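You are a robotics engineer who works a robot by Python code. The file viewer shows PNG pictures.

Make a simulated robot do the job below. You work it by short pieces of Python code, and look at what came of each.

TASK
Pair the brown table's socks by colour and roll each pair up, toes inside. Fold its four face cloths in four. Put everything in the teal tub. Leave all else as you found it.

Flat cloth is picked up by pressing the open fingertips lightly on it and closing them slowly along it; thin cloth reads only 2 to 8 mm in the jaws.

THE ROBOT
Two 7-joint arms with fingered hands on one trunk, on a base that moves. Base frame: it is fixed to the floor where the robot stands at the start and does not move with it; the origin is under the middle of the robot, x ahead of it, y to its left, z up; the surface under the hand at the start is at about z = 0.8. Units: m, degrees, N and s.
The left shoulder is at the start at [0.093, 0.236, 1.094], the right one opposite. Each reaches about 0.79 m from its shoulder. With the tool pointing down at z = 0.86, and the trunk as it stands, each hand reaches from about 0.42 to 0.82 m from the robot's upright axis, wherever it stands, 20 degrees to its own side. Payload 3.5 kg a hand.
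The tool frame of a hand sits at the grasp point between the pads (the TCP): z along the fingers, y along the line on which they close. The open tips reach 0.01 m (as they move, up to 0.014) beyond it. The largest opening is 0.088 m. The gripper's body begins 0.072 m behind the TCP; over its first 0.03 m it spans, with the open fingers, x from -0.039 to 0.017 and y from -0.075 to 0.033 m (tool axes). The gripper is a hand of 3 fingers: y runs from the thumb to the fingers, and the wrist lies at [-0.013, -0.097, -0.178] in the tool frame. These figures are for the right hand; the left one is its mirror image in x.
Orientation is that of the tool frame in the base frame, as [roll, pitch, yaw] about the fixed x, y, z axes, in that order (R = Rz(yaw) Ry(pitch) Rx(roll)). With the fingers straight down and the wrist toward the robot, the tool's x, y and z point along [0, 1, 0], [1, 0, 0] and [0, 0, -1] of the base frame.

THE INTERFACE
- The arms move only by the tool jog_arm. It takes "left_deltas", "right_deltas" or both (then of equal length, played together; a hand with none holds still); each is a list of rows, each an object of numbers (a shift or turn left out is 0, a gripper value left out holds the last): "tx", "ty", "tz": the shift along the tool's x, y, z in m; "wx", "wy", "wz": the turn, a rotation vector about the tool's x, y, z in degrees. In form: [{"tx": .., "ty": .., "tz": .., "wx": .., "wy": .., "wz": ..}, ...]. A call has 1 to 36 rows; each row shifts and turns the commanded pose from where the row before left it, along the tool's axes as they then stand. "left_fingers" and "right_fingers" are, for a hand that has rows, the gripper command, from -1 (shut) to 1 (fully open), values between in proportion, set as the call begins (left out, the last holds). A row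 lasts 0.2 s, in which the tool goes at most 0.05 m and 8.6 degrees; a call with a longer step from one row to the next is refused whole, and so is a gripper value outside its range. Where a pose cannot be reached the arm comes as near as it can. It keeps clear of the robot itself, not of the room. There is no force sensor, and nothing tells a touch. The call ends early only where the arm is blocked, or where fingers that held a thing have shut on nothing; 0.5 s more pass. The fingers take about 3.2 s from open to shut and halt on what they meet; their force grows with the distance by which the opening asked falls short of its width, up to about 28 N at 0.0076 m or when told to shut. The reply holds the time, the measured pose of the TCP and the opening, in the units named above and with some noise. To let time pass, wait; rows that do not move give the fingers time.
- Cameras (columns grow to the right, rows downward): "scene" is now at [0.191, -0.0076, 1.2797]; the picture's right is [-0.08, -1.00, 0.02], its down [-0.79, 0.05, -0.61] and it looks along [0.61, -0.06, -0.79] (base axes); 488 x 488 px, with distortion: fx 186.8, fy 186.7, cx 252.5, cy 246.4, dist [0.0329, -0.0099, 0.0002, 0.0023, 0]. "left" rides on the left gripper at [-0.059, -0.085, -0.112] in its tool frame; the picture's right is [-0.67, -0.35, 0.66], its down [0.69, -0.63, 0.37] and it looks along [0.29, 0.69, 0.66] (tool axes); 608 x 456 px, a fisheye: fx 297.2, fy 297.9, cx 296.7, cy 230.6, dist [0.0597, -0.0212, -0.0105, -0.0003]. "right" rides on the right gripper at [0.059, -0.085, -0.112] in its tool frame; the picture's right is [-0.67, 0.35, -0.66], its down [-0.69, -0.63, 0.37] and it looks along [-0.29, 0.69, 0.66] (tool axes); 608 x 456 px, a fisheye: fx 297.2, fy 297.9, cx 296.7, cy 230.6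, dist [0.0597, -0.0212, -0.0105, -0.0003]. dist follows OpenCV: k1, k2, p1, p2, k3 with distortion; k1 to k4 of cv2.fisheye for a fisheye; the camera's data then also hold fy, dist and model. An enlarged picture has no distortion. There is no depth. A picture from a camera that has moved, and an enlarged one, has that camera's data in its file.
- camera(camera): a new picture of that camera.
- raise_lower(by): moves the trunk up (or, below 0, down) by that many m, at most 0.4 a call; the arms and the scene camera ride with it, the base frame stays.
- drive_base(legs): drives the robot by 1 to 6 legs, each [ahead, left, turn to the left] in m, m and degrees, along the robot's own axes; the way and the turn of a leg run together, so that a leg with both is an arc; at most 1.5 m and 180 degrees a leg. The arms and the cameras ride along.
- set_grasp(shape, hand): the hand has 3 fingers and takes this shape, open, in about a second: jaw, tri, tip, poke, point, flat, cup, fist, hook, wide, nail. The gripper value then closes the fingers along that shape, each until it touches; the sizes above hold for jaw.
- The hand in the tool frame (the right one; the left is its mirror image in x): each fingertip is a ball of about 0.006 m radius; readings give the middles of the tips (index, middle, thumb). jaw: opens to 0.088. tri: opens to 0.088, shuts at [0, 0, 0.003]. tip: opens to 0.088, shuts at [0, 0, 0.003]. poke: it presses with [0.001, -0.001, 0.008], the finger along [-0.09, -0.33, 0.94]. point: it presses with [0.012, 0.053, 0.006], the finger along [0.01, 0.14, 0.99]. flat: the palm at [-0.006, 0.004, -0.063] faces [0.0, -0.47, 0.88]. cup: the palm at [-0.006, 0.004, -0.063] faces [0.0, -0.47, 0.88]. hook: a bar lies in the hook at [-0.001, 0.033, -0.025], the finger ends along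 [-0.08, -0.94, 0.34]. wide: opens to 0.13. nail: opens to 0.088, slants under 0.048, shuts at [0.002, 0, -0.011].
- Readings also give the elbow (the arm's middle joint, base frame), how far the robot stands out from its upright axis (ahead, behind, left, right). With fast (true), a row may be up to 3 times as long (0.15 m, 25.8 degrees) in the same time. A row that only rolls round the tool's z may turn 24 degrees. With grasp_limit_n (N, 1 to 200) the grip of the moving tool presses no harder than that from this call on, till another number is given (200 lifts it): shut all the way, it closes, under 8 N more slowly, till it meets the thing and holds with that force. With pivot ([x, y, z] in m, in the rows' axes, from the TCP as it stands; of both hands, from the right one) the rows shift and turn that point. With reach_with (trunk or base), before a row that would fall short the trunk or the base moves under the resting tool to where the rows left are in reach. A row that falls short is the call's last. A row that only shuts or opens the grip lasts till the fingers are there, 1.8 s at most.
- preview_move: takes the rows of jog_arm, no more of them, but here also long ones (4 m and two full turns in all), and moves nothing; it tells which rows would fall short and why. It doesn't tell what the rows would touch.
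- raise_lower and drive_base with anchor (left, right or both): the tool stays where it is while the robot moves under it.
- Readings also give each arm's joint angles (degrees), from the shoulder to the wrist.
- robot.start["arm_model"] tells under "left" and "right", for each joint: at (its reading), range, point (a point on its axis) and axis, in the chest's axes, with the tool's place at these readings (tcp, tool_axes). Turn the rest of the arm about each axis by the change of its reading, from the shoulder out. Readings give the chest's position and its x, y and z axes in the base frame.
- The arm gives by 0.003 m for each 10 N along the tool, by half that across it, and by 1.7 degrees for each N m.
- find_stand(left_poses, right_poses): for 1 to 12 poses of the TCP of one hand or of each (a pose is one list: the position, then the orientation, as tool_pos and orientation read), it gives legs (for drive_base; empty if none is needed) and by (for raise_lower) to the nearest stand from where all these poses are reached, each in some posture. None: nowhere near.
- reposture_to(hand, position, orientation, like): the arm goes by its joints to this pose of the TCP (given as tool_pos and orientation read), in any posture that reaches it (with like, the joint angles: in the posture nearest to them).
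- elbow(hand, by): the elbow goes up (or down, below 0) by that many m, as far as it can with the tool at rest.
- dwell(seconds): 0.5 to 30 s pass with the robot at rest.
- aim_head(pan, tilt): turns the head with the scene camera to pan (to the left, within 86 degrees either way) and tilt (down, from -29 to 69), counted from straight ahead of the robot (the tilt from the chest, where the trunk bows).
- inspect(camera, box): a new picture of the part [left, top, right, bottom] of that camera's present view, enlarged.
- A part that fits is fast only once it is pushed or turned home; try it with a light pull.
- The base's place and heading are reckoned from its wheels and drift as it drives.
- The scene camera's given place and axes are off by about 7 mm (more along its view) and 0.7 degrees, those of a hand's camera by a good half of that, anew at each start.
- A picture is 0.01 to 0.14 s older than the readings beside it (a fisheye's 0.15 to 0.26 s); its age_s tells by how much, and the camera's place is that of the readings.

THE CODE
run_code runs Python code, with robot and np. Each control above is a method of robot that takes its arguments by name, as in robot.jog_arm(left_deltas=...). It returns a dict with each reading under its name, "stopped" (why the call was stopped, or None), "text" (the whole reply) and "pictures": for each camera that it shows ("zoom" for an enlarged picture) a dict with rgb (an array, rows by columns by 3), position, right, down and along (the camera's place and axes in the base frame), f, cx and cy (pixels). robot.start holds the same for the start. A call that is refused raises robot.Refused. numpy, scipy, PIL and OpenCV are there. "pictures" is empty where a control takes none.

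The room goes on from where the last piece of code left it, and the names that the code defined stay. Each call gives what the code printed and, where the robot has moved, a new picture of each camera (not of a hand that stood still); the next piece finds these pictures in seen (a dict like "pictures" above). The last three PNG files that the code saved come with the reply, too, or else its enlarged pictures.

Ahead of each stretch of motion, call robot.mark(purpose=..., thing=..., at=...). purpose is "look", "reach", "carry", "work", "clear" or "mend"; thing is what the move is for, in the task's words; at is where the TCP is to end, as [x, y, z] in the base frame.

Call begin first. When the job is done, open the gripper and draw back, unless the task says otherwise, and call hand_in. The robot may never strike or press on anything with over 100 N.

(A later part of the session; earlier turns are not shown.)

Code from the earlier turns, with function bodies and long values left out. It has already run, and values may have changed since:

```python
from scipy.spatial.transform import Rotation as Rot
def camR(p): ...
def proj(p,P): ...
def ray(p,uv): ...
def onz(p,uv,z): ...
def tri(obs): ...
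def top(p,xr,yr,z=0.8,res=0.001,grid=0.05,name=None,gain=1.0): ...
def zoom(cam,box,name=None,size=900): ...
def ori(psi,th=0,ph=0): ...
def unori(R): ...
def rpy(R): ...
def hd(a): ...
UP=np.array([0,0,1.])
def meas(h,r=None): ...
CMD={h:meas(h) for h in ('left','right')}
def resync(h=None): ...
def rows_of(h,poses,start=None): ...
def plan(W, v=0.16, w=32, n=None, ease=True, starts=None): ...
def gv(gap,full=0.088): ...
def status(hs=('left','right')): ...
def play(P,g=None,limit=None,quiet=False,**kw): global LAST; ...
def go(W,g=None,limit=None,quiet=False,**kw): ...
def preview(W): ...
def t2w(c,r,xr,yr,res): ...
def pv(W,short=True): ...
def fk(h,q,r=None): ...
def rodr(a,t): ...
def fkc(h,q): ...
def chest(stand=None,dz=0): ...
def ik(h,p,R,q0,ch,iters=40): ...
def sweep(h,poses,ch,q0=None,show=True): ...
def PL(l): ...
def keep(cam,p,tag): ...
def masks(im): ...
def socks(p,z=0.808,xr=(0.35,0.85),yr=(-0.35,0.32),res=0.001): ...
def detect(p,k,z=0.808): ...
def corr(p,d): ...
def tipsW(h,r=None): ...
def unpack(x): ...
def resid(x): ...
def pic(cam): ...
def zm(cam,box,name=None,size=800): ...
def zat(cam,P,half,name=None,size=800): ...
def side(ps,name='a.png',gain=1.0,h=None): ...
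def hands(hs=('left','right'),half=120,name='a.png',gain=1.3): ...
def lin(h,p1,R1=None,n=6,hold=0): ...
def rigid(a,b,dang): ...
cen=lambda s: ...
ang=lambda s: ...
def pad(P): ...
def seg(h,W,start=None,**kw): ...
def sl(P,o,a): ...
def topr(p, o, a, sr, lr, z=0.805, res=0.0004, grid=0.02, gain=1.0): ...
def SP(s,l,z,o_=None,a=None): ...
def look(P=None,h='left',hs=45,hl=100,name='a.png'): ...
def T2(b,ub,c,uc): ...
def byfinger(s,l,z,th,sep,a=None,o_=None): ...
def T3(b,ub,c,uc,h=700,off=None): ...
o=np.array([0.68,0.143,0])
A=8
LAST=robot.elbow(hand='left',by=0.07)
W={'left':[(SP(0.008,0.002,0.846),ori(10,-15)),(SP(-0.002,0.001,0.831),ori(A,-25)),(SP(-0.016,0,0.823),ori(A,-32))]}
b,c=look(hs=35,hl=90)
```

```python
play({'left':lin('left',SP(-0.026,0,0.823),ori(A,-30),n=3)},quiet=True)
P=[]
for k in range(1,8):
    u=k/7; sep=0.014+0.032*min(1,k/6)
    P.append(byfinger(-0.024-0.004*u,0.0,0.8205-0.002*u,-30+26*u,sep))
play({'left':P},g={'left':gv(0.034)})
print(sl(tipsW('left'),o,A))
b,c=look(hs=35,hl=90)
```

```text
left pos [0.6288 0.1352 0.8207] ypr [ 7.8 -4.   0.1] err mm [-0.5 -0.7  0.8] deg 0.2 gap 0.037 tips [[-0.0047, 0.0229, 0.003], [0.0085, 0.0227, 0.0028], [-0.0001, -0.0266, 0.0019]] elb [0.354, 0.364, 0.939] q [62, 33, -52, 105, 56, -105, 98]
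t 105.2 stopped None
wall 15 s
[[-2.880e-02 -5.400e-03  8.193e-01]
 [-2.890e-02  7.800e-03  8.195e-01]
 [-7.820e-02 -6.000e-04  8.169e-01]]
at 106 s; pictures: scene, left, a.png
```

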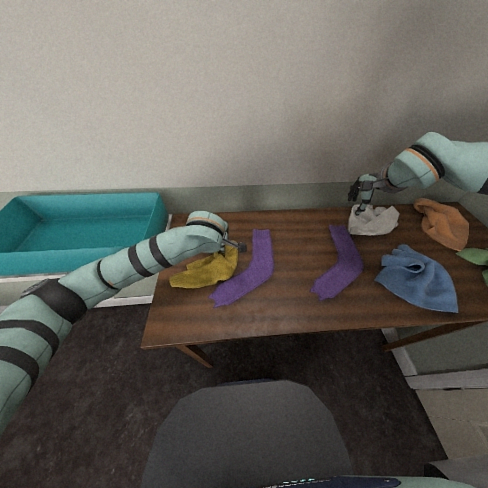

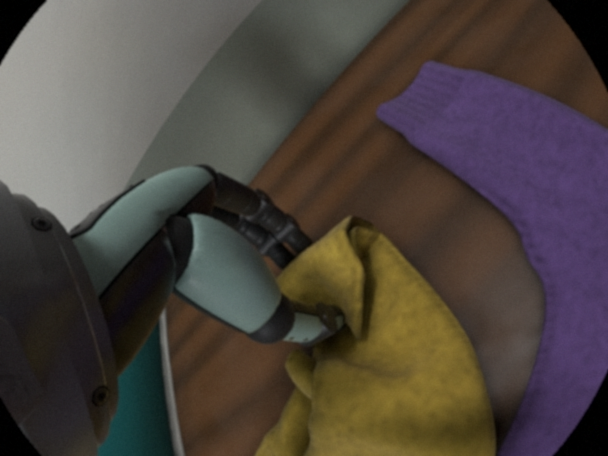

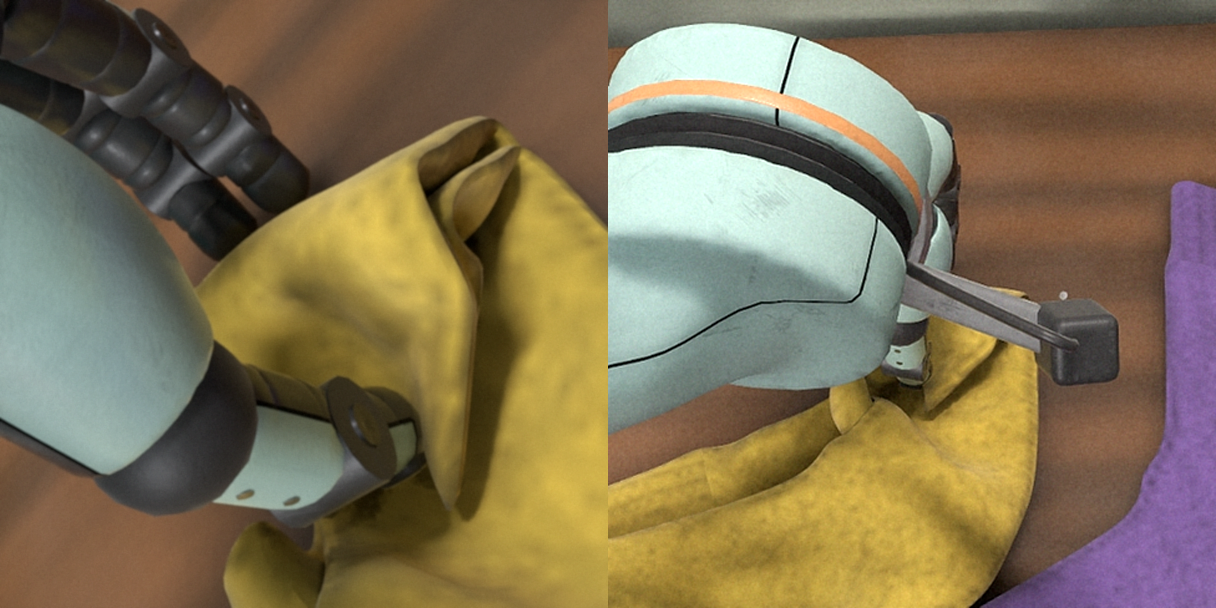

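```python
print('horn',T2(b,[452,508],c,[927,415]))
print('apex',T2(b,[490,118],c,[1022,290]))
print('edge',T2(b,[478,270],c,[997,345]))
print('pleat',T2(b,[262,523],c,[848,385]))
e=zat('scene',[0.57,0.18,0.81],45)
side([topr(e,o,A,(-0.23,0.02),(-0.08,0.17),z=0.81,res=0.0004)],'a.png',1.1)
```

```text
horn ([-0.0966, -0.007, 0.8194], [0.0008, 0.0008])
apex ([0.0787, -0.0226, 0.6707], [0.0002, 0.0002])
edge ([-0.0853, -0.0323, 0.8414], [0.0013, 0.0013])
pleat ([-0.0823, 0.0216, 0.8191], [0.0023, 0.0023])
at 106 s; pictures: a.png
```

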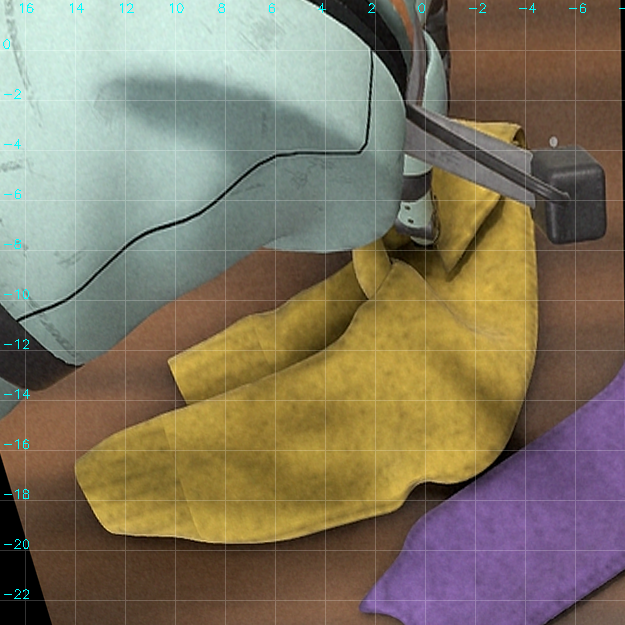

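```python
pl=np.array([0.4833,0.0876,0]); pr=np.array([0.686,0.024,0]); al,ar=-46,7
p0=CMD['left'][0]
W={'left':[(p0+[0,0,0.04],ori(5,-2)),((0.55,0.11,0.885),ori(-22,0)),(pl+UP*0.85,ori(al,-2))],
   'right':[((0.735,-0.19,0.93),ori(6)),((0.71,-0.06,0.91),ori(7)),(pr+UP*0.85,ori(ar,-1))]}
print(pv(W))
robot.mark(purpose='reach',thing='purple sock',at=(pl+UP*0.809).tolist())
go(W,g={'left':gv(0.028),'right':gv(0.028)},v=0.14)
b=zat('left',pl+UP*0.805,130); b2=zat('right',pr+UP*0.805,130)
side([topr(b,pl,al,(-0.08,0.08),(-0.06,0.08),z=0.805),topr(b2,pr,ar,(-0.08,0.08),(-0.06,0.08),z=0.808)],'a.png',1.2)
```

```text
every row is in reach
left pos [0.4826 0.0877 0.8513] ypr [-45.9  -1.9  -0.2] err mm [-0.7  0.1  1.3] deg 0.2 gap 0.0278 tips [[-0.0057, 0.0198, 0.0028], [0.009, 0.0203, 0.0024], [-0.0002, -0.0199, 0.0023]] elb [0.304, 0.417, 0.935] q [54, 44, -46, 131, 77, -90, 51]
right pos [0.685  0.0251 0.8518] ypr [ 6.9 -0.9 -0.1] err mm [-1.   1.1  1.8] deg 0.2 gap 0.0289 tips [[0.0054, 0.0201, 0.0039], [-0.0084, 0.02, 0.003], [0.0005, -0.0204, 0.0023]] elb [0.543, -0.267, 1.129] q [101, 45, -94, 100, -151, 81, -107]
t 109.4 stopped None
wall 5 s
at 109 s; pictures: scene, right, left, a.png
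```

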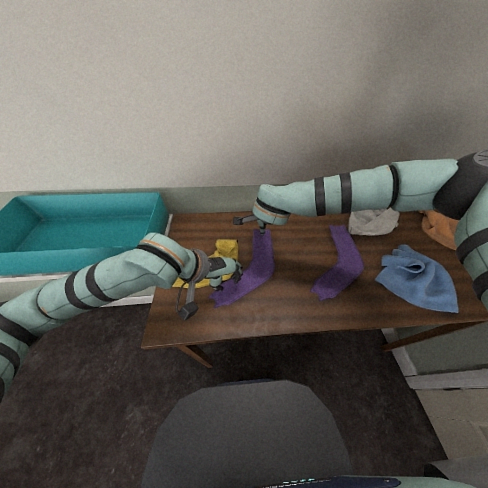

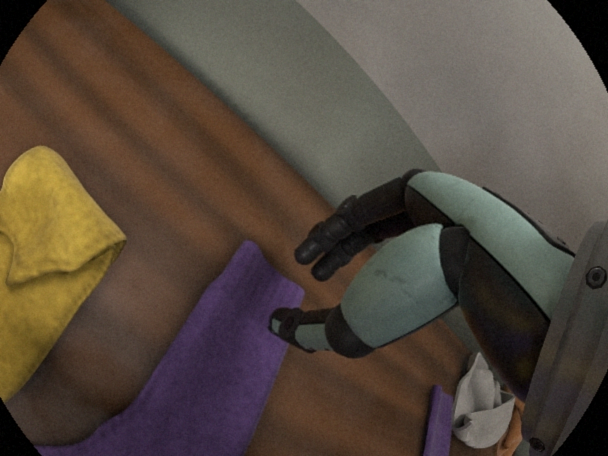

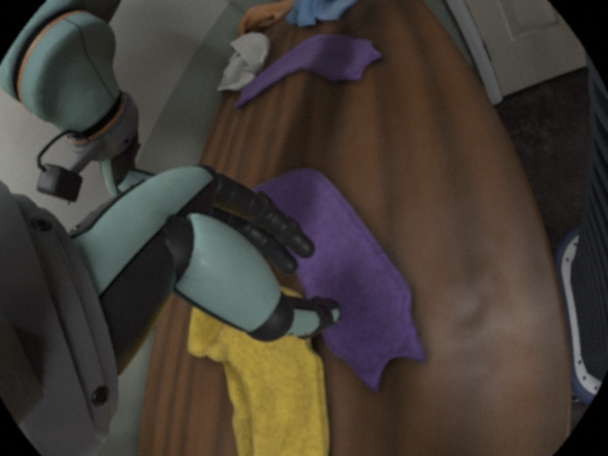

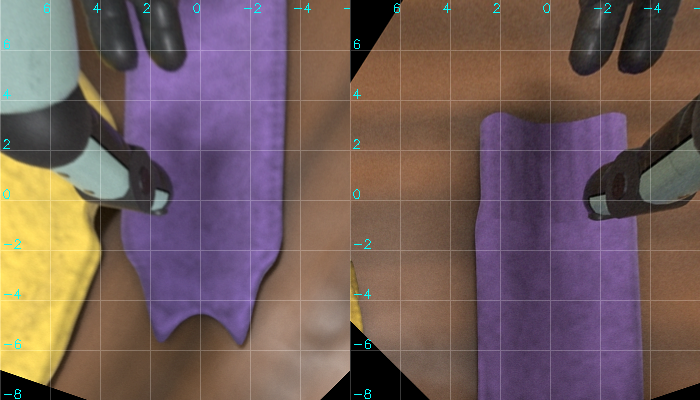

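```python
pl=pl-0.001*hd(al+90); pr=pr-0.002*hd(ar+90)
go({'left':[(pl+UP*0.8088,ori(al,-2))],'right':[(pr+UP*0.8088,ori(ar,-2))]},v=0.07)
gl=pl+0.011*hd(al); gr=pr-0.011*hd(ar)
play({'left':lin('left',gl+UP*0.8088,ori(al,-4),n=4,hold=1),'right':lin('right',gr+UP*0.8088,ori(ar,-3),n=4,hold=1)},g={'left':-1,'right':-1},limit=10)
da=ang('P2')-ang('P1'); T=rigid(cen('P1'),cen('P2'),da); tl,tr=T(gl),T(gr); nrm=hd(73); print(da,tl,tr)
W={'left':[(gl+UP*0.865-0.012*nrm,ori(al,-2)),(gl*0.7+tl*0.3+UP*0.905,ori(al)),(tl-0.03*nrm+UP*0.90,ori(al+da))],
   'right':[(gr+UP*0.865-0.012*nrm,ori(ar,-2)),(gr*0.7+tr*0.3+UP*0.905,ori(ar)),(tr-0.03*nrm+UP*0.90,ori(ar+da))]}
t_=pv(W); print(t_)
hands(name='b.png',half=90)
ok=all(LAST[h+'_fingertips'][0][1]-LAST[h+'_fingertips'][2][1]>0.009 for h in ('left','right'))
if 'every row' in t_ and ok:
    robot.mark(purpose='carry',thing='purple sock',at=(tl+UP*0.825).tolist())
    go(W,v=0.14)
    c=zat('scene',[0.63,-0.21,0.84],60,'a.png',700)
```

```text
left pos [0.4813 0.087  0.8114] ypr [-45.9  -1.8  -0.2] err mm [-1.3  0.1  2.6] deg 0.3 gap 0.0281 tips [[-0.0057, 0.0198, 0.0028], [0.009, 0.0203, 0.0024], [-0.0002, -0.0199, 0.0023]] elb [0.284, 0.412, 0.912] q [48, 42, -48, 129, 70, -85, 45]
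right pos [0.6849 0.0227 0.8115] ypr [ 6.9 -2.1 -0.2] err mm [-1.3  0.7  2.7] deg 0.2 gap 0.0292 tips [[0.0054, 0.0201, 0.0039], [-0.0084, 0.02, 0.003], [0.0005, -0.0204, 0.0023]] elb [0.544, -0.263, 1.104] q [97, 43, -96, 98, -156, 79, -103]
t 110.7 stopped None
wall 3 s
left pos [0.4885 0.079  0.8119] ypr [-46.   -3.9  -0.2] err mm [-1.7  0.   3.1] deg 0.2 gap 0.0 tips [[-0.0048, 0.0017, 0.0035], [0.0091, 0.0041, 0.0029], [0.0006, -0.0101, 0.0023]] elb [0.285, 0.407, 0.906] q [48, 40, -48, 128, 68, -83, 44]
right pos [0.6748 0.0218 0.8124] ypr [ 6.9 -3.1 -0.1] err mm [-0.5  1.1  3.6] deg 0.2 gap 0.0 tips [[0.0064, 0.0027, 0.0045], [-0.0102, 0.0017, 0.0051], [-0.0004, -0.0107, 0.003]] elb [0.544, -0.265, 1.106] q [97, 43, -97, 101, -159, 81, -101]
t 112.2 stopped None
wall 11 s
1.9283245866456618 [ 0.54885692 -0.18499075  0.        ] [ 0.7358183  -0.23704738  0.        ]
every row is in reach
left pos [ 0.5394 -0.2152  0.9011] ypr [-44.4   0.2  -0.1] err mm [-0.7 -1.5  1.1] deg 0.4 gap 0.0 tips [[-0.0044, 0.0031, 0.0038], [0.0089, 0.0016, 0.0047], [0.0009, -0.0085, 0.0024]] elb [0.425, 0.142, 1.036] q [94, -4, -63, 79, 74, -87, 68]
right pos [ 0.7264 -0.2661  0.9015] ypr [8.7 0.  0. ] err mm [-0.6 -0.4  1.5] deg 0.2 gap 0.0 tips [[0.0041, 0.0027, 0.0036], [-0.0078, 0.0021, 0.004], [-0.0011, -0.0089, 0.0033]] elb [0.422, -0.472, 1.169] q [95, 92, -93, 108, -127, 53, -138]
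t 115.9 stopped None
wall 19 s
at 116 s; pictures: scene, right, left, b.png, a.png
```

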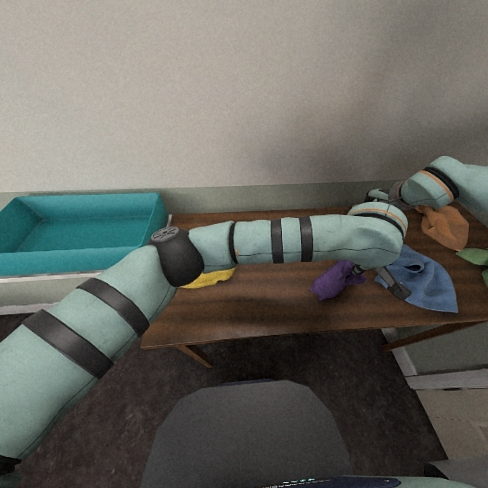

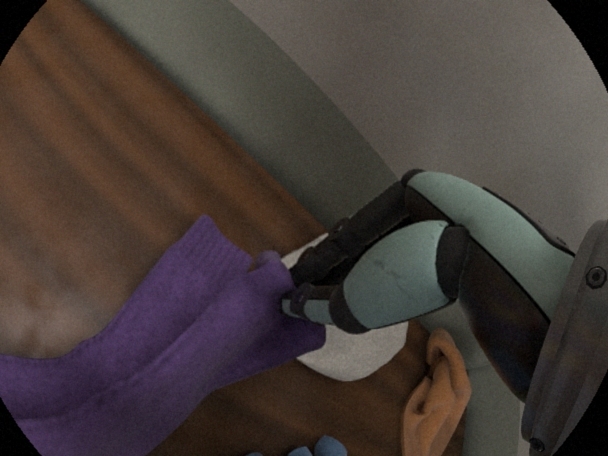

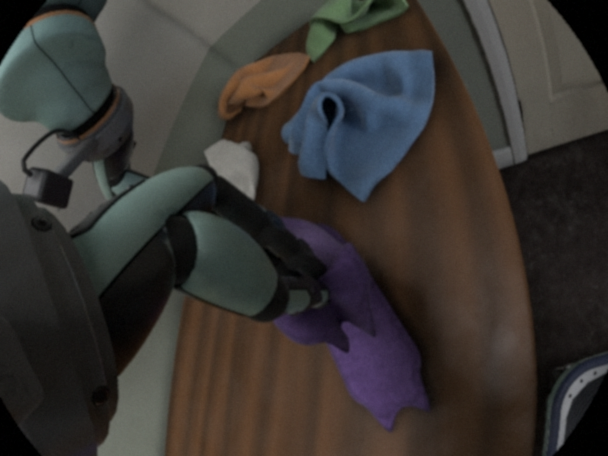

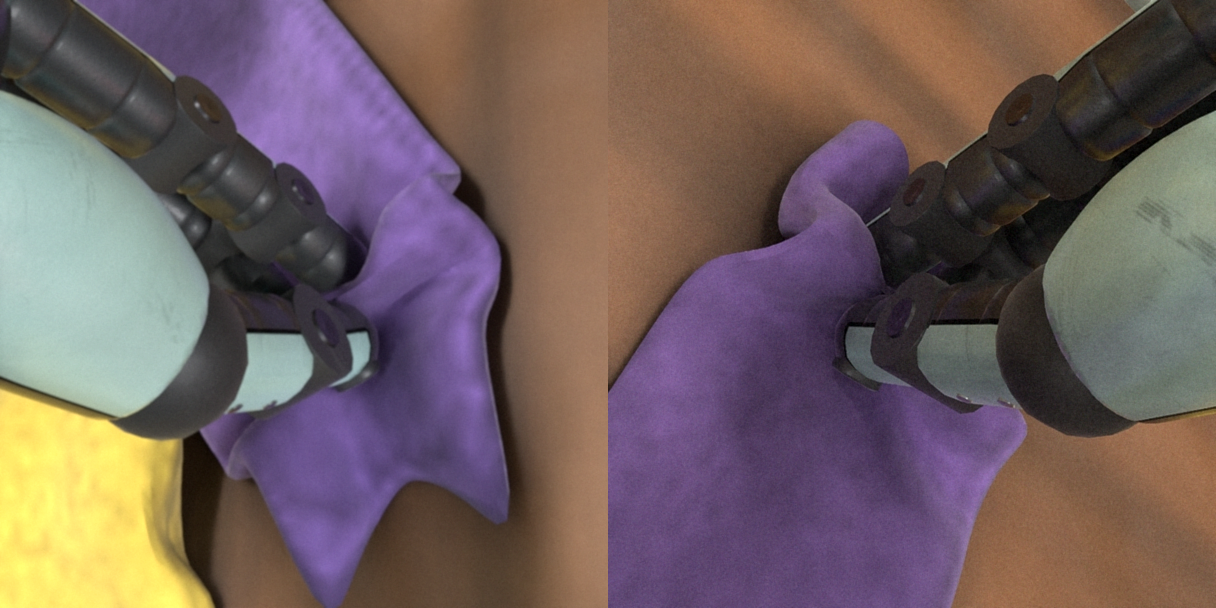

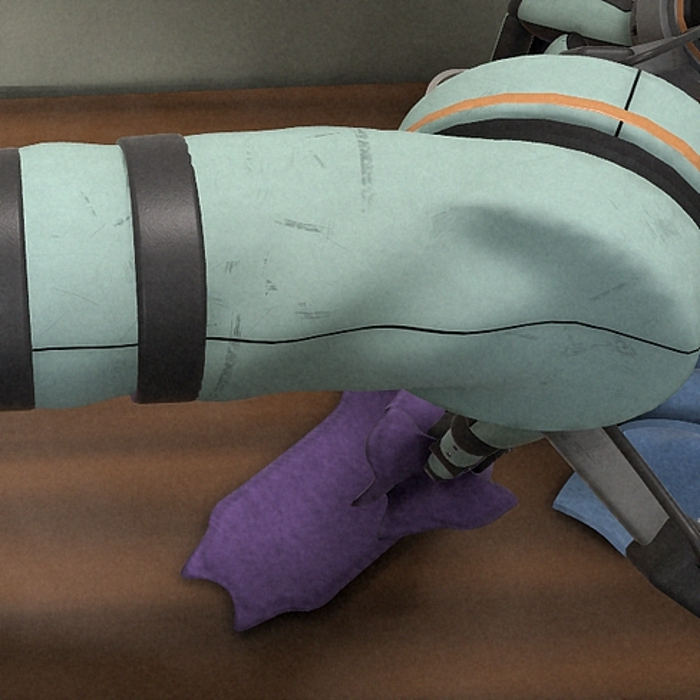

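```python
W={'left':[(tl-0.03*nrm+UP*0.872,ori(al+da)),(tl-0.014*nrm+UP*0.845,ori(al+da)),(tl-0.004*nrm-0.002*hd(al)+UP*0.827,ori(al+da))],
   'right':[(tr-0.03*nrm+UP*0.872,ori(ar+da)),(tr-0.014*nrm+UP*0.845,ori(ar+da)),(tr-0.002*nrm+0.002*hd(ar)+UP*0.829,ori(ar+da))]}
go(W,v=0.08,quiet=True)
robot.mark(purpose='clear',thing='purple sock',at=[0.55,-0.1,0.9])
Pl=lin('left',T(pl)+UP*0.831,n=4); Pr=lin('right',T(pr)+UP*0.833,n=4)
Pl+=seg('left',[(T(pl)+UP*0.865,ori(al+da)),((0.57,-0.02,0.90),ori(-20)),((0.615,0.12,0.875),ori(8))],start=Pl[-1],v=0.16)
Pr+=seg('right',[(T(pr)+UP*0.87,ori(ar+da)),((0.66,-0.25,0.96),ori(20)),((0.57,-0.23,0.99),ori(45))],start=Pr[-1],v=0.14)
play(pad({'left':Pl,'right':Pr}),g={'left':gv(0.03),'right':gv(0.03)})
c=zat('scene',[0.63,-0.21,0.81],50); c2=zat('scene',[0.58,0.16,0.81],45); b=zat('left',[0.62,0.125,0.81],130)
side([c,c2,b],'a.png',1.2,h=500)
```

```text
left pos [0.5979 0.0753 0.8894] ypr [-0.9  0.2 -0.1] err mm [-17.1 -44.7  14.4] deg 8.9 gap 0.0297 tips [[-0.0047, 0.021, 0.0029], [0.0089, 0.0206, 0.0026], [0.0001, -0.022, 0.0029]] elb [0.406, 0.361, 1.091] q [93, 40, -76, 111, 78, -94, 110]
right pos [ 0.6051 -0.2405  0.9834] ypr [35.4  0.  -0.1] err mm [ 35.1 -10.5  -6.6] deg 9.6 gap 0.0286 tips [[0.005, 0.0212, 0.0029], [-0.0098, 0.0217, 0.0038], [-0.001, -0.0217, 0.0029]] elb [0.331, -0.513, 1.194] q [101, 111, -86, 130, -102, 55, -172]
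t 121.5 stopped None
wall 20 s
at 121 s; pictures: scene, right, left, a.png
```

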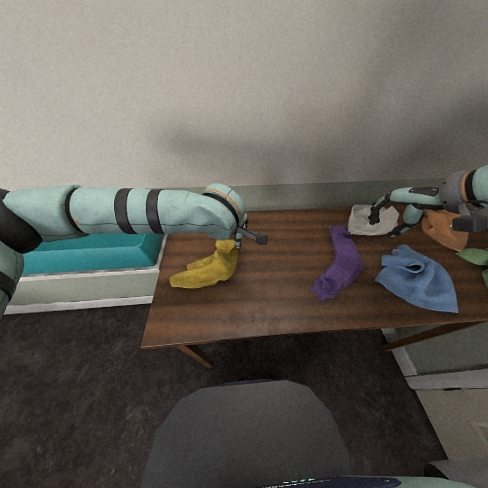

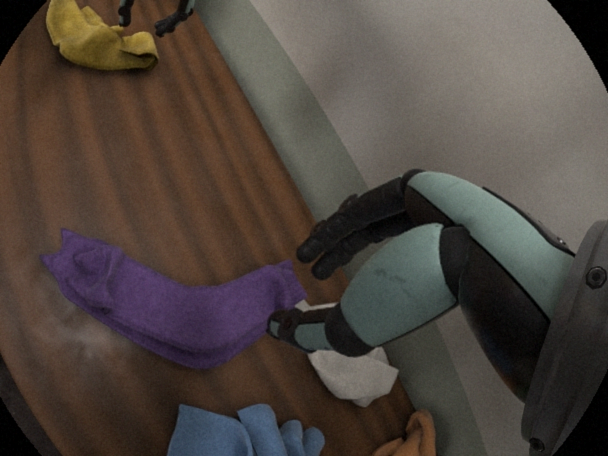

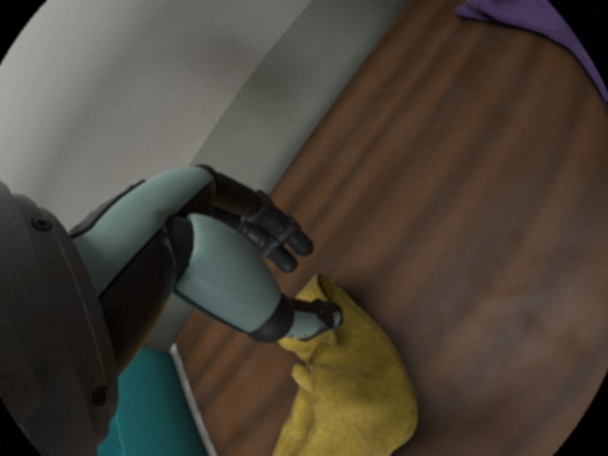

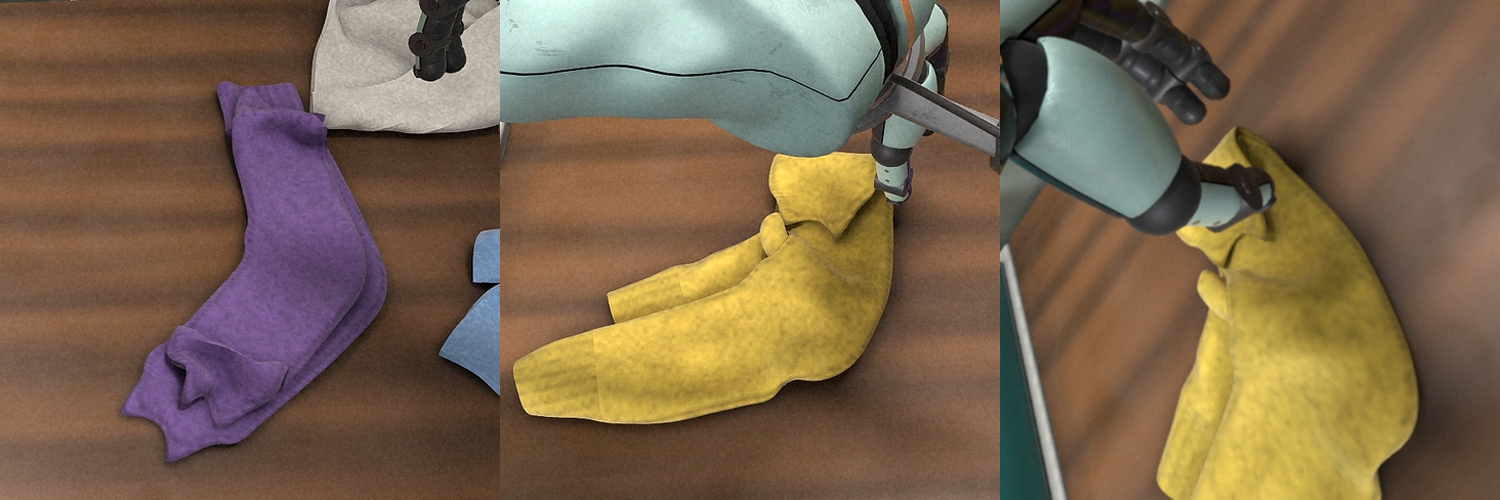

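```python
print(LAST['text'][:400]); resync()
_play=play
def play(P,g=None,limit=None,quiet=False,**kw):
    ok=_play(P,g,limit,quiet,**kw)
    for h in P:
        p,R=meas(h)
        if np.linalg.norm(p-CMD[h][0])>0.012 or np.degrees(Rot.from_matrix(R.T@CMD[h][1]).magnitude())>3:
            print('SHORT',h,LAST['text'].split('clock')[0][:300]); ok=False
    if not ok:
        for h in P: resync(h)
    return ok
r_=zat('right',[0.62,0.125,0.81],50); c=zat('scene',[0.61,0.13,0.81],25); b=zat('left',[0.62,0.125,0.81],70)
side([r_,c,b],'a.png',1.3,h=500)
side([topr(c,o,A,(-0.13,0.0),(-0.06,0.06),z=0.815,res=0.0003)],'b.png',1.1)
```

```text
clock: 121.5
left_tool_pos: [0.5979, 0.0753, 0.8894]
left_orientation: [-179.8, 0.1, 89.1]
left_finger_gap: 0.0297
left_shape: jaw
left_fingertips: [[-0.0047, 0.021, 0.0029], [0.0089, 0.0206, 0.0026], [0.0001, -0.022, 0.0029]]
left_joint angles: [93.4, 40.2, -75.8, 110.7, 78.5, -94.0, 109.6]
left_elbow: [0.406, 0.361, 1.091]
right_tool_pos: [0.6051, -0.2405, 0.9834]
right_orientation: [180.0, 0.1,
at 121 s; pictures: a.png, b.png
```

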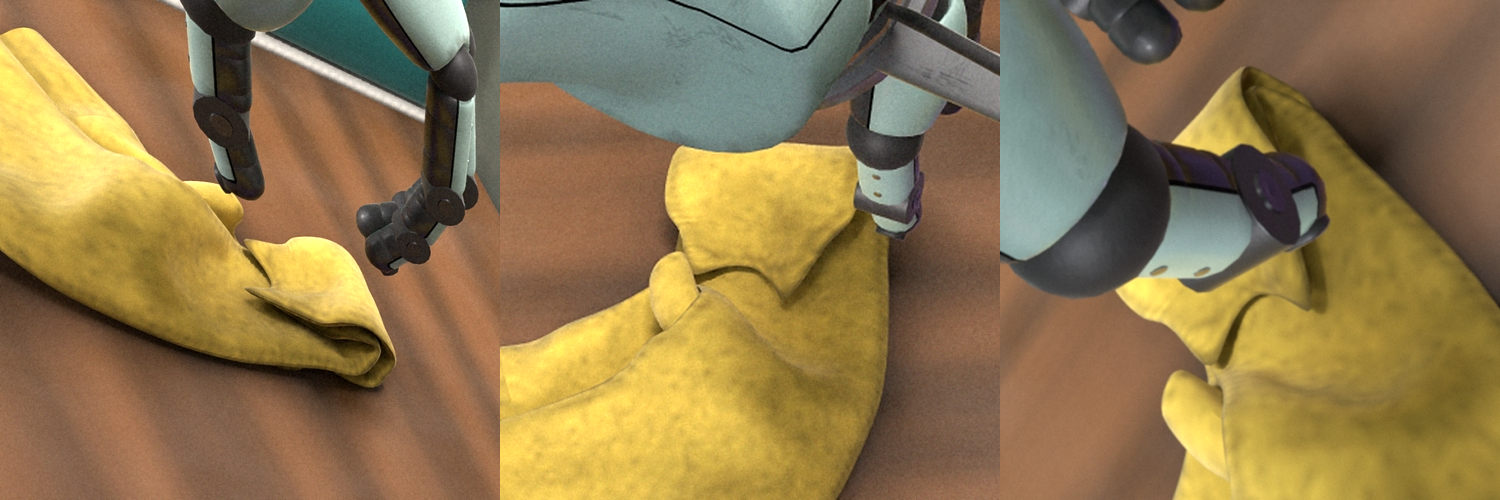

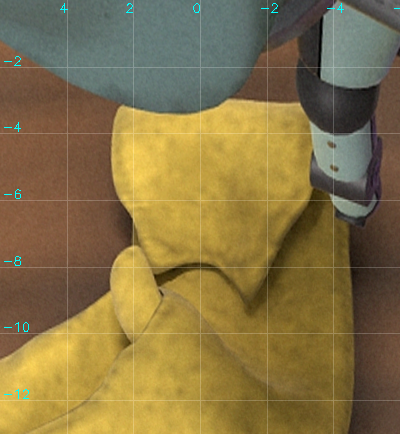

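```python
robot.mark(purpose='reach',thing='toe fold of the yellow socks',at=SP(-0.04,-0.009,0.815).tolist())
p1,R1=byfinger(-0.019,-0.009,0.8075,8,0.04)
go({'left':[(p1+[0,-0.008,0.04],ori(6,6)),(p1,R1)]},g={'left':gv(0.028)},v=0.08)
print(sl(tipsW('left'),o,A))
r1=zat('right',[0.635,0.13,0.815],40)
P=[byfinger(-0.019-0.008*u,-0.009,0.8075+0.002*u,8+14*u,0.04-0.026*u) for u in np.arange(1,6)/5]
play({'left':P+[P[-1]]},g={'left':-1},limit=12)
print(sl(tipsW('left'),o,A))
r2=zat('right',[0.635,0.13,0.815],40); b=zat('left',meas('left')[0],80); side([r1,r2,b],'a.png',1.3,h=500)
```

```text
left pos [0.6434 0.1286 0.8139] ypr [8.  7.8 0.2] err mm [ 0.2 -0.1  0.6] deg 0.3 gap 0.0289 tips [[-0.0047, 0.0207, 0.0033], [0.009, 0.0206, 0.0026], [-0.0002, -0.021, 0.0026]] elb [0.402, 0.362, 1.05] q [86, 38, -77, 93, 77, -86, 100]
t 123.8 stopped None
wall 11 s
[[-1.820e-02 -1.380e-02  8.078e-01]
 [-1.820e-02 -1.000e-04  8.086e-01]
 [-5.940e-02 -9.400e-03  8.142e-01]]
left pos [0.6496 0.1294 0.8157] ypr [ 7.9 22.   0.1] err mm [ 0.4 -0.2  0.8] deg 0.1 gap 0.0 tips [[-0.0058, 0.0052, 0.0034], [0.0088, 0.0036, 0.0046], [0.0005, -0.0106, 0.004]] elb [0.415, 0.336, 1.055] q [89, 33, -75, 77, 97, -90, 86]
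t 125.4 stopped None
wall 28 s
[[-2.850e-02 -1.500e-02  8.106e-01]
 [-3.040e-02 -4.000e-04  8.101e-01]
 [-4.330e-02 -8.700e-03  8.160e-01]]
at 126 s; pictures: scene, left, a.png
```

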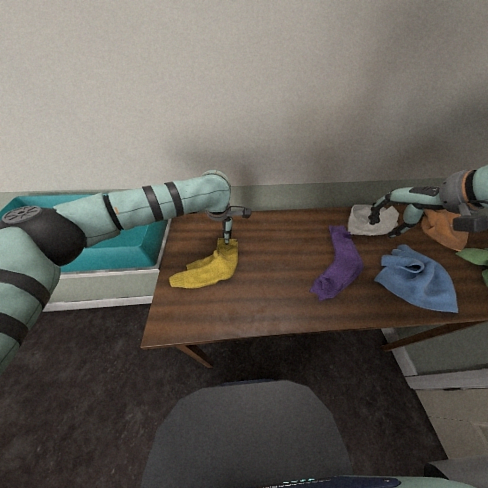

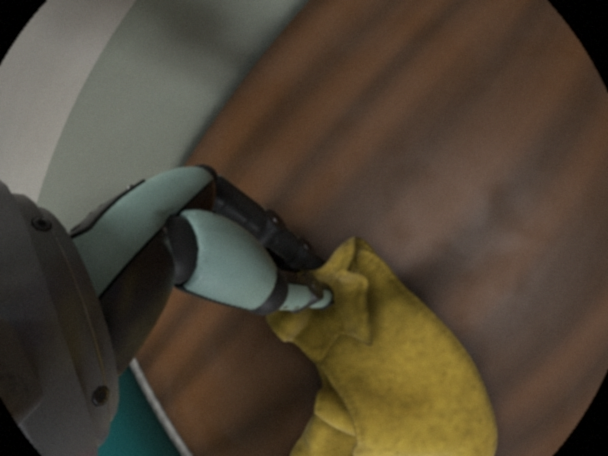

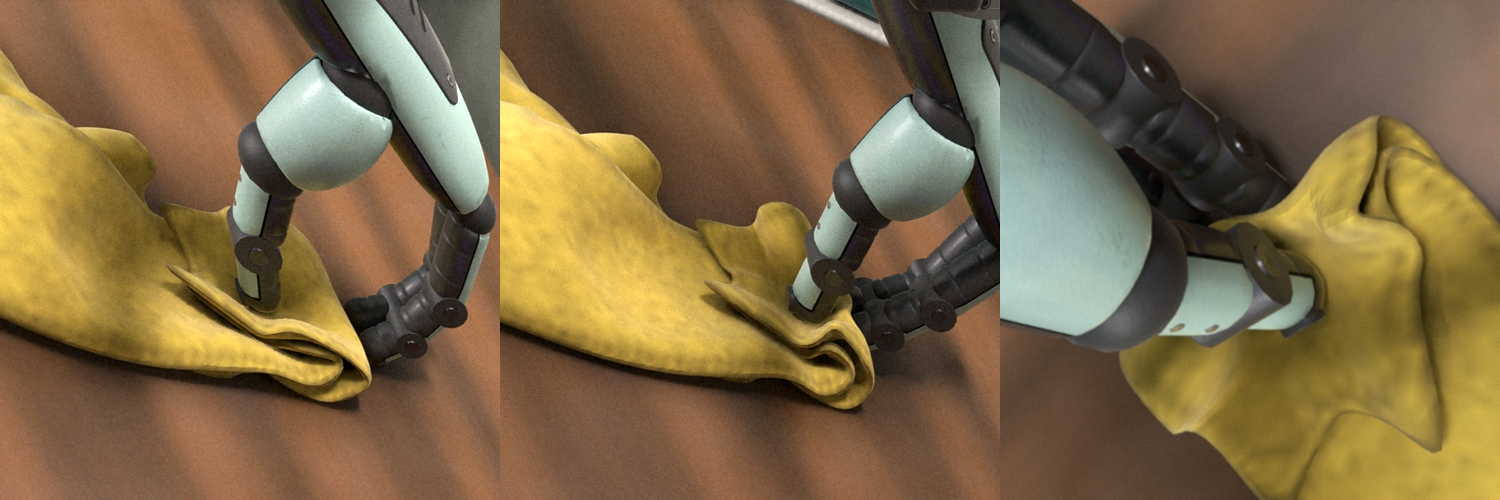

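```python
O_T=np.array([0.326,0.257,0]); AT=13.0
def TP(u,v,z): return O_T+u*hd(AT)+v*hd(AT+90)+z*UP
def uv(P): P=np.atleast_2d(P)-O_T; return np.stack([P@hd(AT),P@hd(AT+90)],1).round(3)
robot.mark(purpose='work',thing='yellow socks',at=TP(0.07,0.06,0.875).tolist())
go({'left':[((0.63,0.13,0.87),ori(5,10))]},v=0.08)
r1=zat('right',[0.62,0.13,0.84],55); b=zat('left',meas('left')[0],100); side([r1,b],'a.png',1.3,h=500)
W={'left':[((0.54,0.175,0.99),ori(-25,-5)),(TP(0.10,-0.01,1.06),ori(-60,-10)),(TP(0.075,0.055,1.02),ori(-75,-12)),(TP(0.07,0.06,0.90),ori(-77,-12))]}
print(pv(W)); _=sweep('left',W['left'],chest())
```

```text
left pos [0.6299 0.1295 0.8704] ypr [5.  9.7 0.2] err mm [-0.1 -0.5  0.4] deg 0.4 gap 0.0 tips [[-0.0079, 0.0037, 0.0034], [0.0103, 0.0014, 0.004], [-0.0004, -0.0077, 0.004]] elb [0.399, 0.374, 1.085] q [91, 42, -74, 98, 88, -91, 98]
t 127.3 stopped None
wall 13 s
every row is in reach
l [0.54  0.175 0.99 ] [-25.  -5.  -0.] err 0.000 [87, 72, -58, 128, 92, -74, 65] elb [0.29 0.48 1.13] wr [0.44 0.23 1.16]
l [0.426 0.27  1.06 ] [-60. -10.   0.] err 0.000 [62, 108, -32, 126, 158, -62, -22] elb [0.11 0.5  1.19] wr [0.37 0.39 1.22]
l [0.387 0.327 1.02 ] [-75. -12.  -0.] err 0.042 [119, 115, -105, 121, 164, -78, -51] elb [0.08 0.5  1.19] wr [0.37 0.46 1.18]
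l [0.381 0.331 0.9  ] [-77. -12.   0.] err 0.018 [90, 109, -100, 122, 164, -60, -78] elb [0.11 0.51 1.18] wr [0.36 0.46 1.05]
at 127 s; pictures: scene, left, a.png
```

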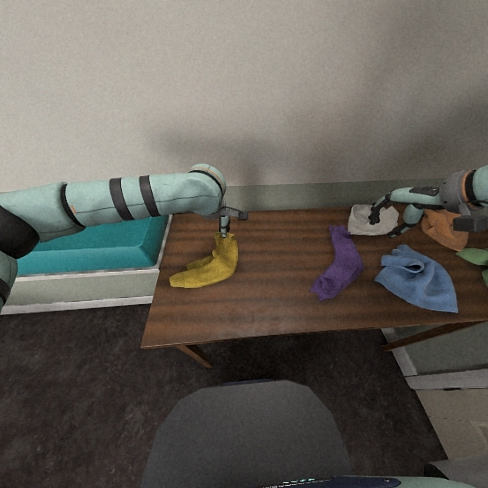

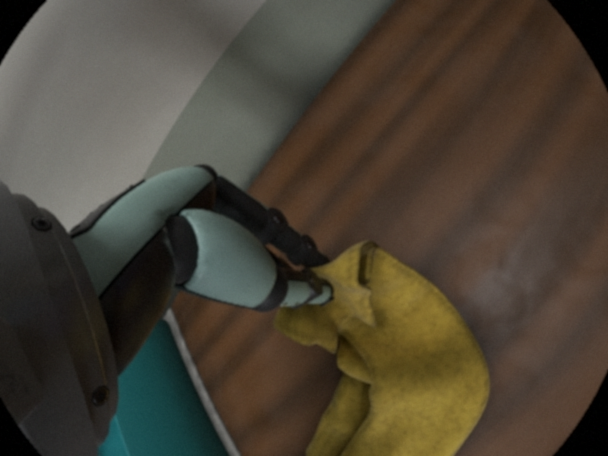

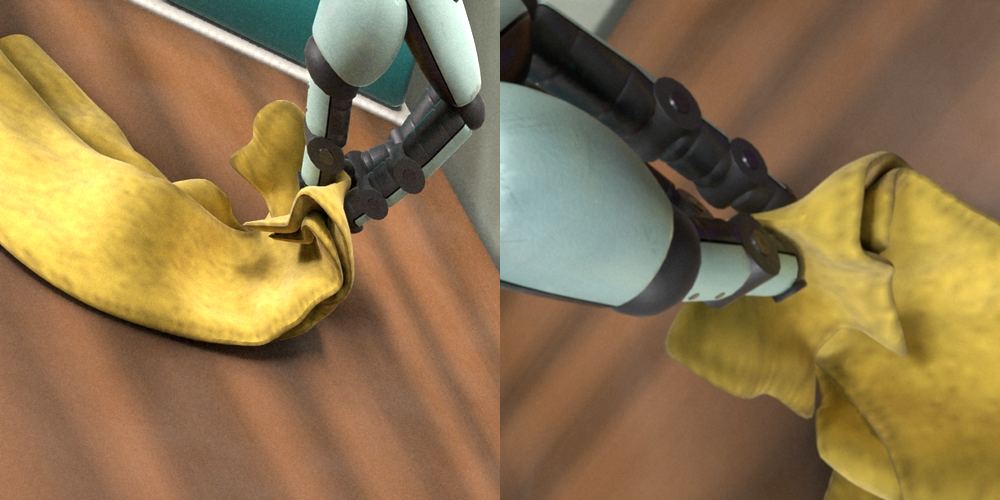

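```python
go({'left':[((0.55,0.17,0.99),ori(-25,-3)),(TP(0.12,-0.05,1.075),ori(-55,-10))]},v=0.14)
r1=zat('right',[0.46,0.23,0.97],70); c=zat('scene',[0.46,0.23,0.97],65); side([r1,c],'a.png',1.3,h=550)
W={'left':[(TP(0.08,0.04,1.05),ori(-68,-12)),(TP(0.07,0.06,0.97),ori(-70,-12)),(TP(0.075,0.05,0.885),ori(-72,-12)),(TP(0.08,-0.05,0.865),ori(-77,-12)),(TP(0.085,-0.25,0.865),ori(-77,-12))]}
print(pv(W))
```

```text
left pos [0.453  0.2352 1.0763] ypr [-54.9 -10.    0.2] err mm [-1.2 -0.1  1.3] deg 0.2 gap 0.0 tips [[-0.0093, 0.0048, 0.004], [0.0101, -0.0002, 0.0036], [-0.003, -0.0063, 0.0043]] elb [0.164, 0.5129, 1.168] q [73, 97, -34, 127, 143, -65, 3]
t 130.1 stopped None
wall 21 s
every row is in reach
at 131 s; pictures: scene, left, a.png
```

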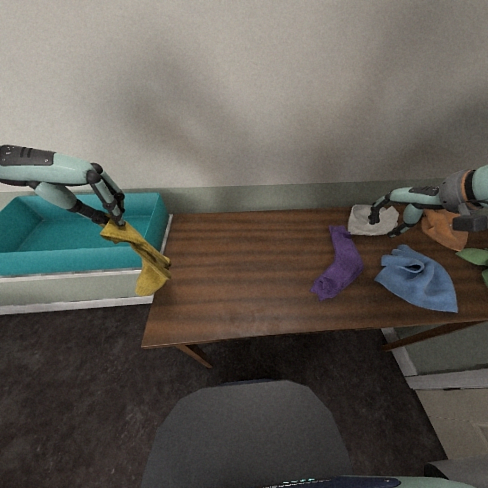

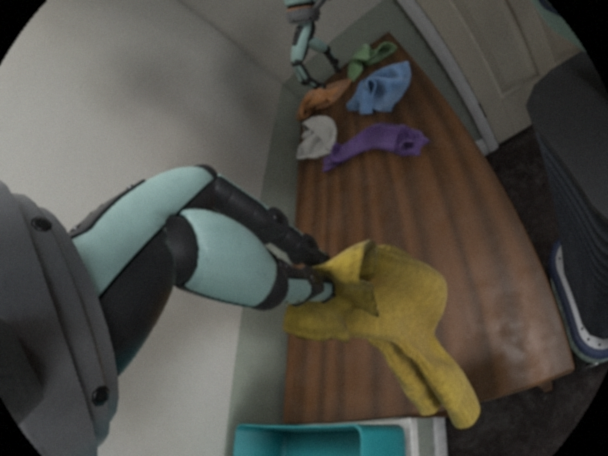

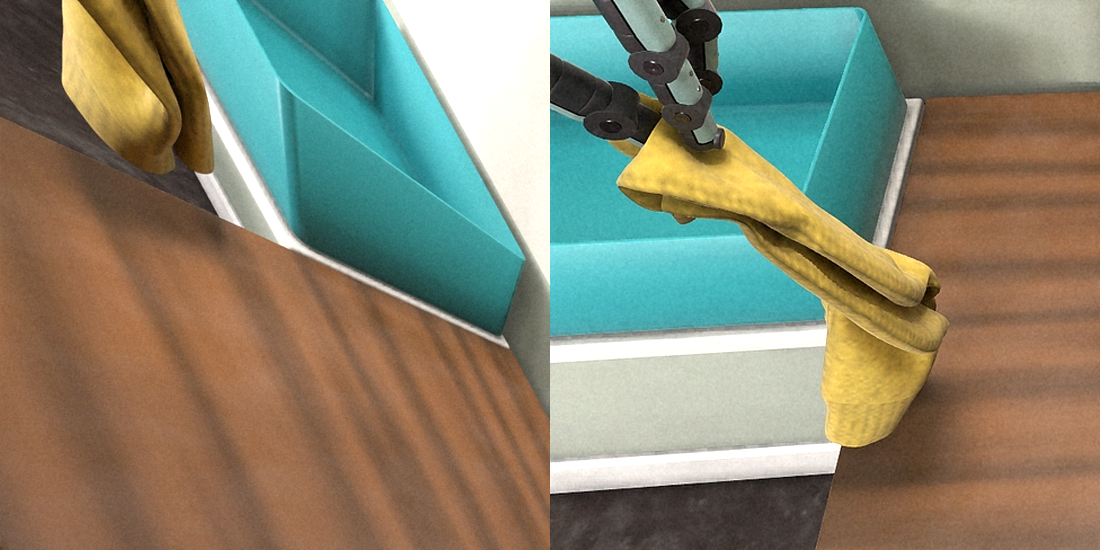

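```python
W={'left':[(TP(0.085,0.035,1.055),ori(-68,-12)),(TP(0.075,0.055,0.97),ori(-70,-12)),(TP(0.075,0.04,0.88),ori(-72,-12)),(TP(0.08,-0.03,0.858),ori(-75,-12)),(TP(0.085,-0.125,0.858),ori(-72,-12))]}
go(W,v=[0.14,0.14,0.14,0.09,0.07])
r1=zat('right',TP(0.085,-0.05,0.81),60); c=zat('scene',TP(0.085,-0.05,0.81),45); side([r1,c],'a.png',1.3,h=550)
```

```text
left pos [0.4364 0.1548 0.8585] ypr [-72.2 -11.8   0.3] err mm [-0.5  0.5  0.5] deg 0.4 gap 0.0 tips [[-0.0093, 0.0048, 0.004], [0.0104, -0.0012, 0.0032], [-0.003, -0.0063, 0.0043]] elb [0.197, 0.428, 0.879] q [29, 43, -15, 131, 108, -94, 0]
t 139.3 stopped None
wall 105 s
at 140 s; pictures: scene, left, a.png
```

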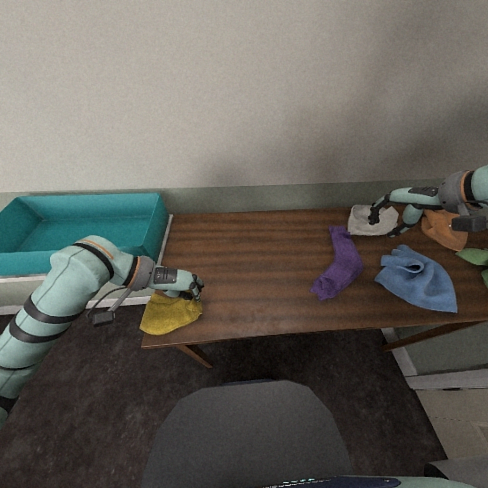

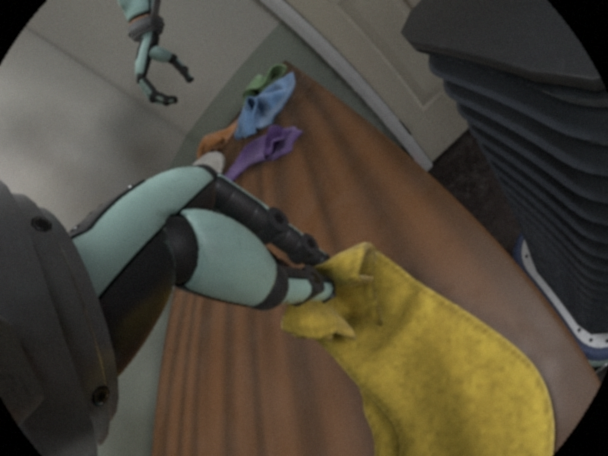

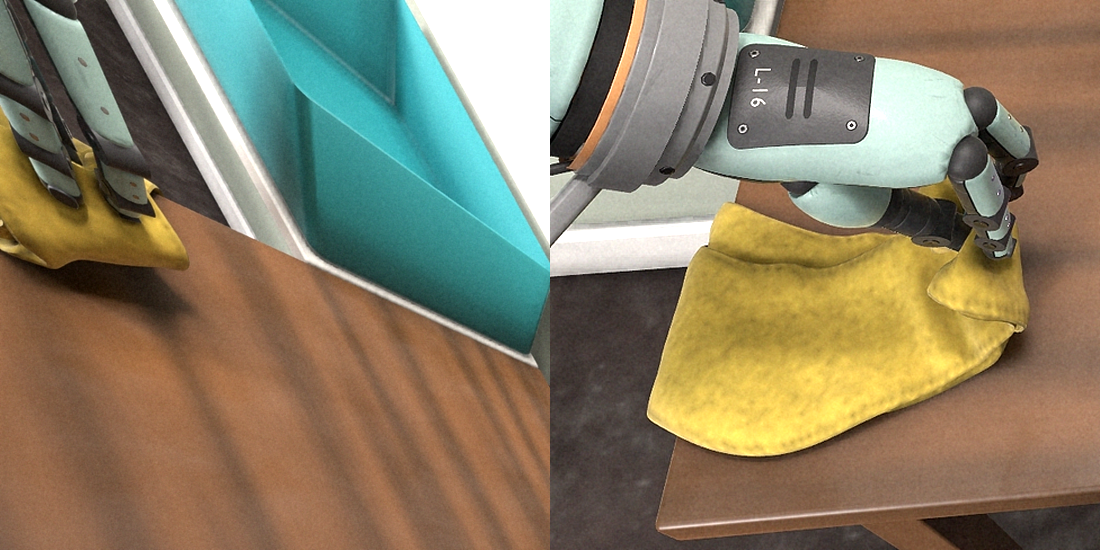

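```python
W={'left':[(TP(0.105,-0.21,0.856),ori(-62,-12)),(TP(0.135,-0.29,0.852),ori(-55,-12))]}
print(pv(W)); go(W,v=0.07)
c=zat('scene',TP(0.1,-0.16,0.81),62); b=pic('left')
side([topr(c,TP(0,0,0),AT,(-0.02,0.22),(-0.35,0.03),z=0.808,res=0.0005)],'a.png',1.1)
```

```text
every row is in reach
left pos [0.5226 0.0045 0.8523] ypr [-55.3 -11.8   0.1] err mm [-0.2 -0.3  0.3] deg 0.4 gap 0.0 tips [[-0.0093, 0.0048, 0.004], [0.0102, 0.0005, 0.0025], [-0.0023, -0.0069, 0.0037]] elb [0.299, 0.303, 0.851] q [44, 17, -35, 119, 71, -94, 27]
t 143.5 stopped None
wall 59 s
at 143 s; pictures: scene, left, a.png
```

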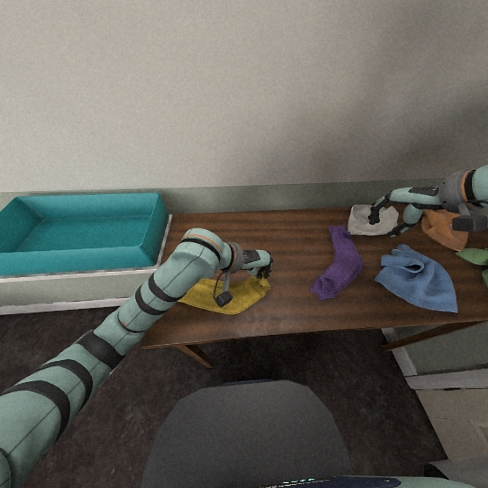

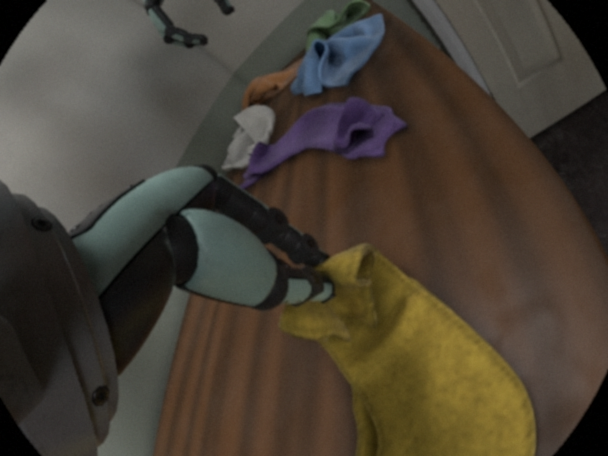

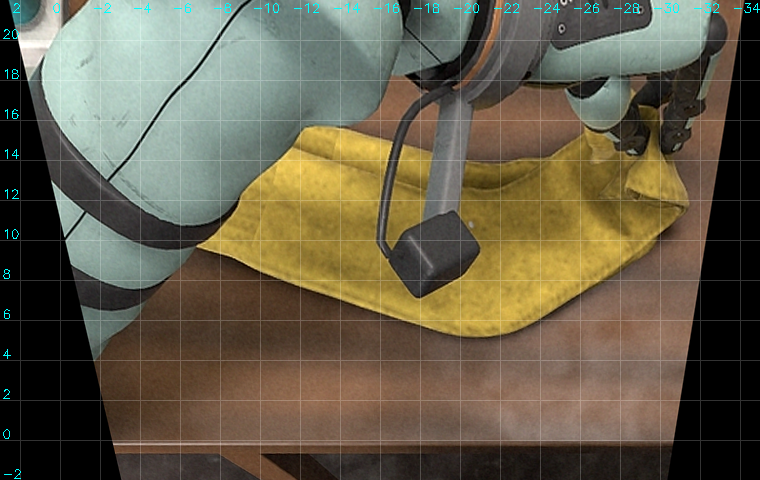

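```python
o=CMD['left'][0].copy(); o[2]=0; A=-48
robot.mark(purpose='work',thing='yellow socks',at=SP(-0.041,0,0.823).tolist())
LAST=robot.raise_lower(by=0.08,anchor='left'); resync('right'); status(); print(LAST['chest position'],LAST['chest axes'])
W={'left':[(SP(0.0,-0.001,0.848),ori(-51,-26)),(SP(-0.014,-0.002,0.837),ori(A,-35))]}
print(pv(W)); _=sweep('left',W['left'],chest())
```

```text
left pos [0.5224 0.0047 0.851 ] ypr [-55.2 -11.9   0. ] err mm [-0.4 -0.1 -1. ] deg 0.2 gap 0.0 tips [[-0.0093, 0.0048, 0.004], [0.0102, 0.0005, 0.0025], [-0.0023, -0.0069, 0.0037]] elb [0.241, 0.291, 0.92] q [33, 15, -38, 104, 63, -77, 8]
right pos [ 0.6052 -0.2407  1.0636] ypr [35.3 -0.3 -0.2] err mm [0. 0. 0.] deg 0.0 gap 0.0286 tips [[0.005, 0.0212, 0.0029], [-0.0098, 0.0217, 0.0038], [-0.001, -0.0217, 0.0029]] elb [0.33, -0.51, 1.278] q [91, 104, -83, 124, -103, 54, -172]
t 145.3 stopped None
[0.1043, -0.0309, 1.177] [[0.9695, 0.2184, -0.1109], [-0.2197, 0.9756, 0.0012], [0.1084, 0.0232, 0.9938]]
every row is in reach
l [0.522 0.004 0.848] [-51. -26.   0.] err 0.000 [25, 17, -37, 106, 58, -55, -4] elb [0.2 0.3 0.9] wr [0.43 0.14 0.97]
l [0.512 0.014 0.837] [-48. -35.   0.] err 0.000 [18, 20, -38, 106, 57, -37, -15] elb [0.16 0.31 0.9 ] wr [0.4  0.16 0.93]
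at 146 s; pictures: scene, right
```

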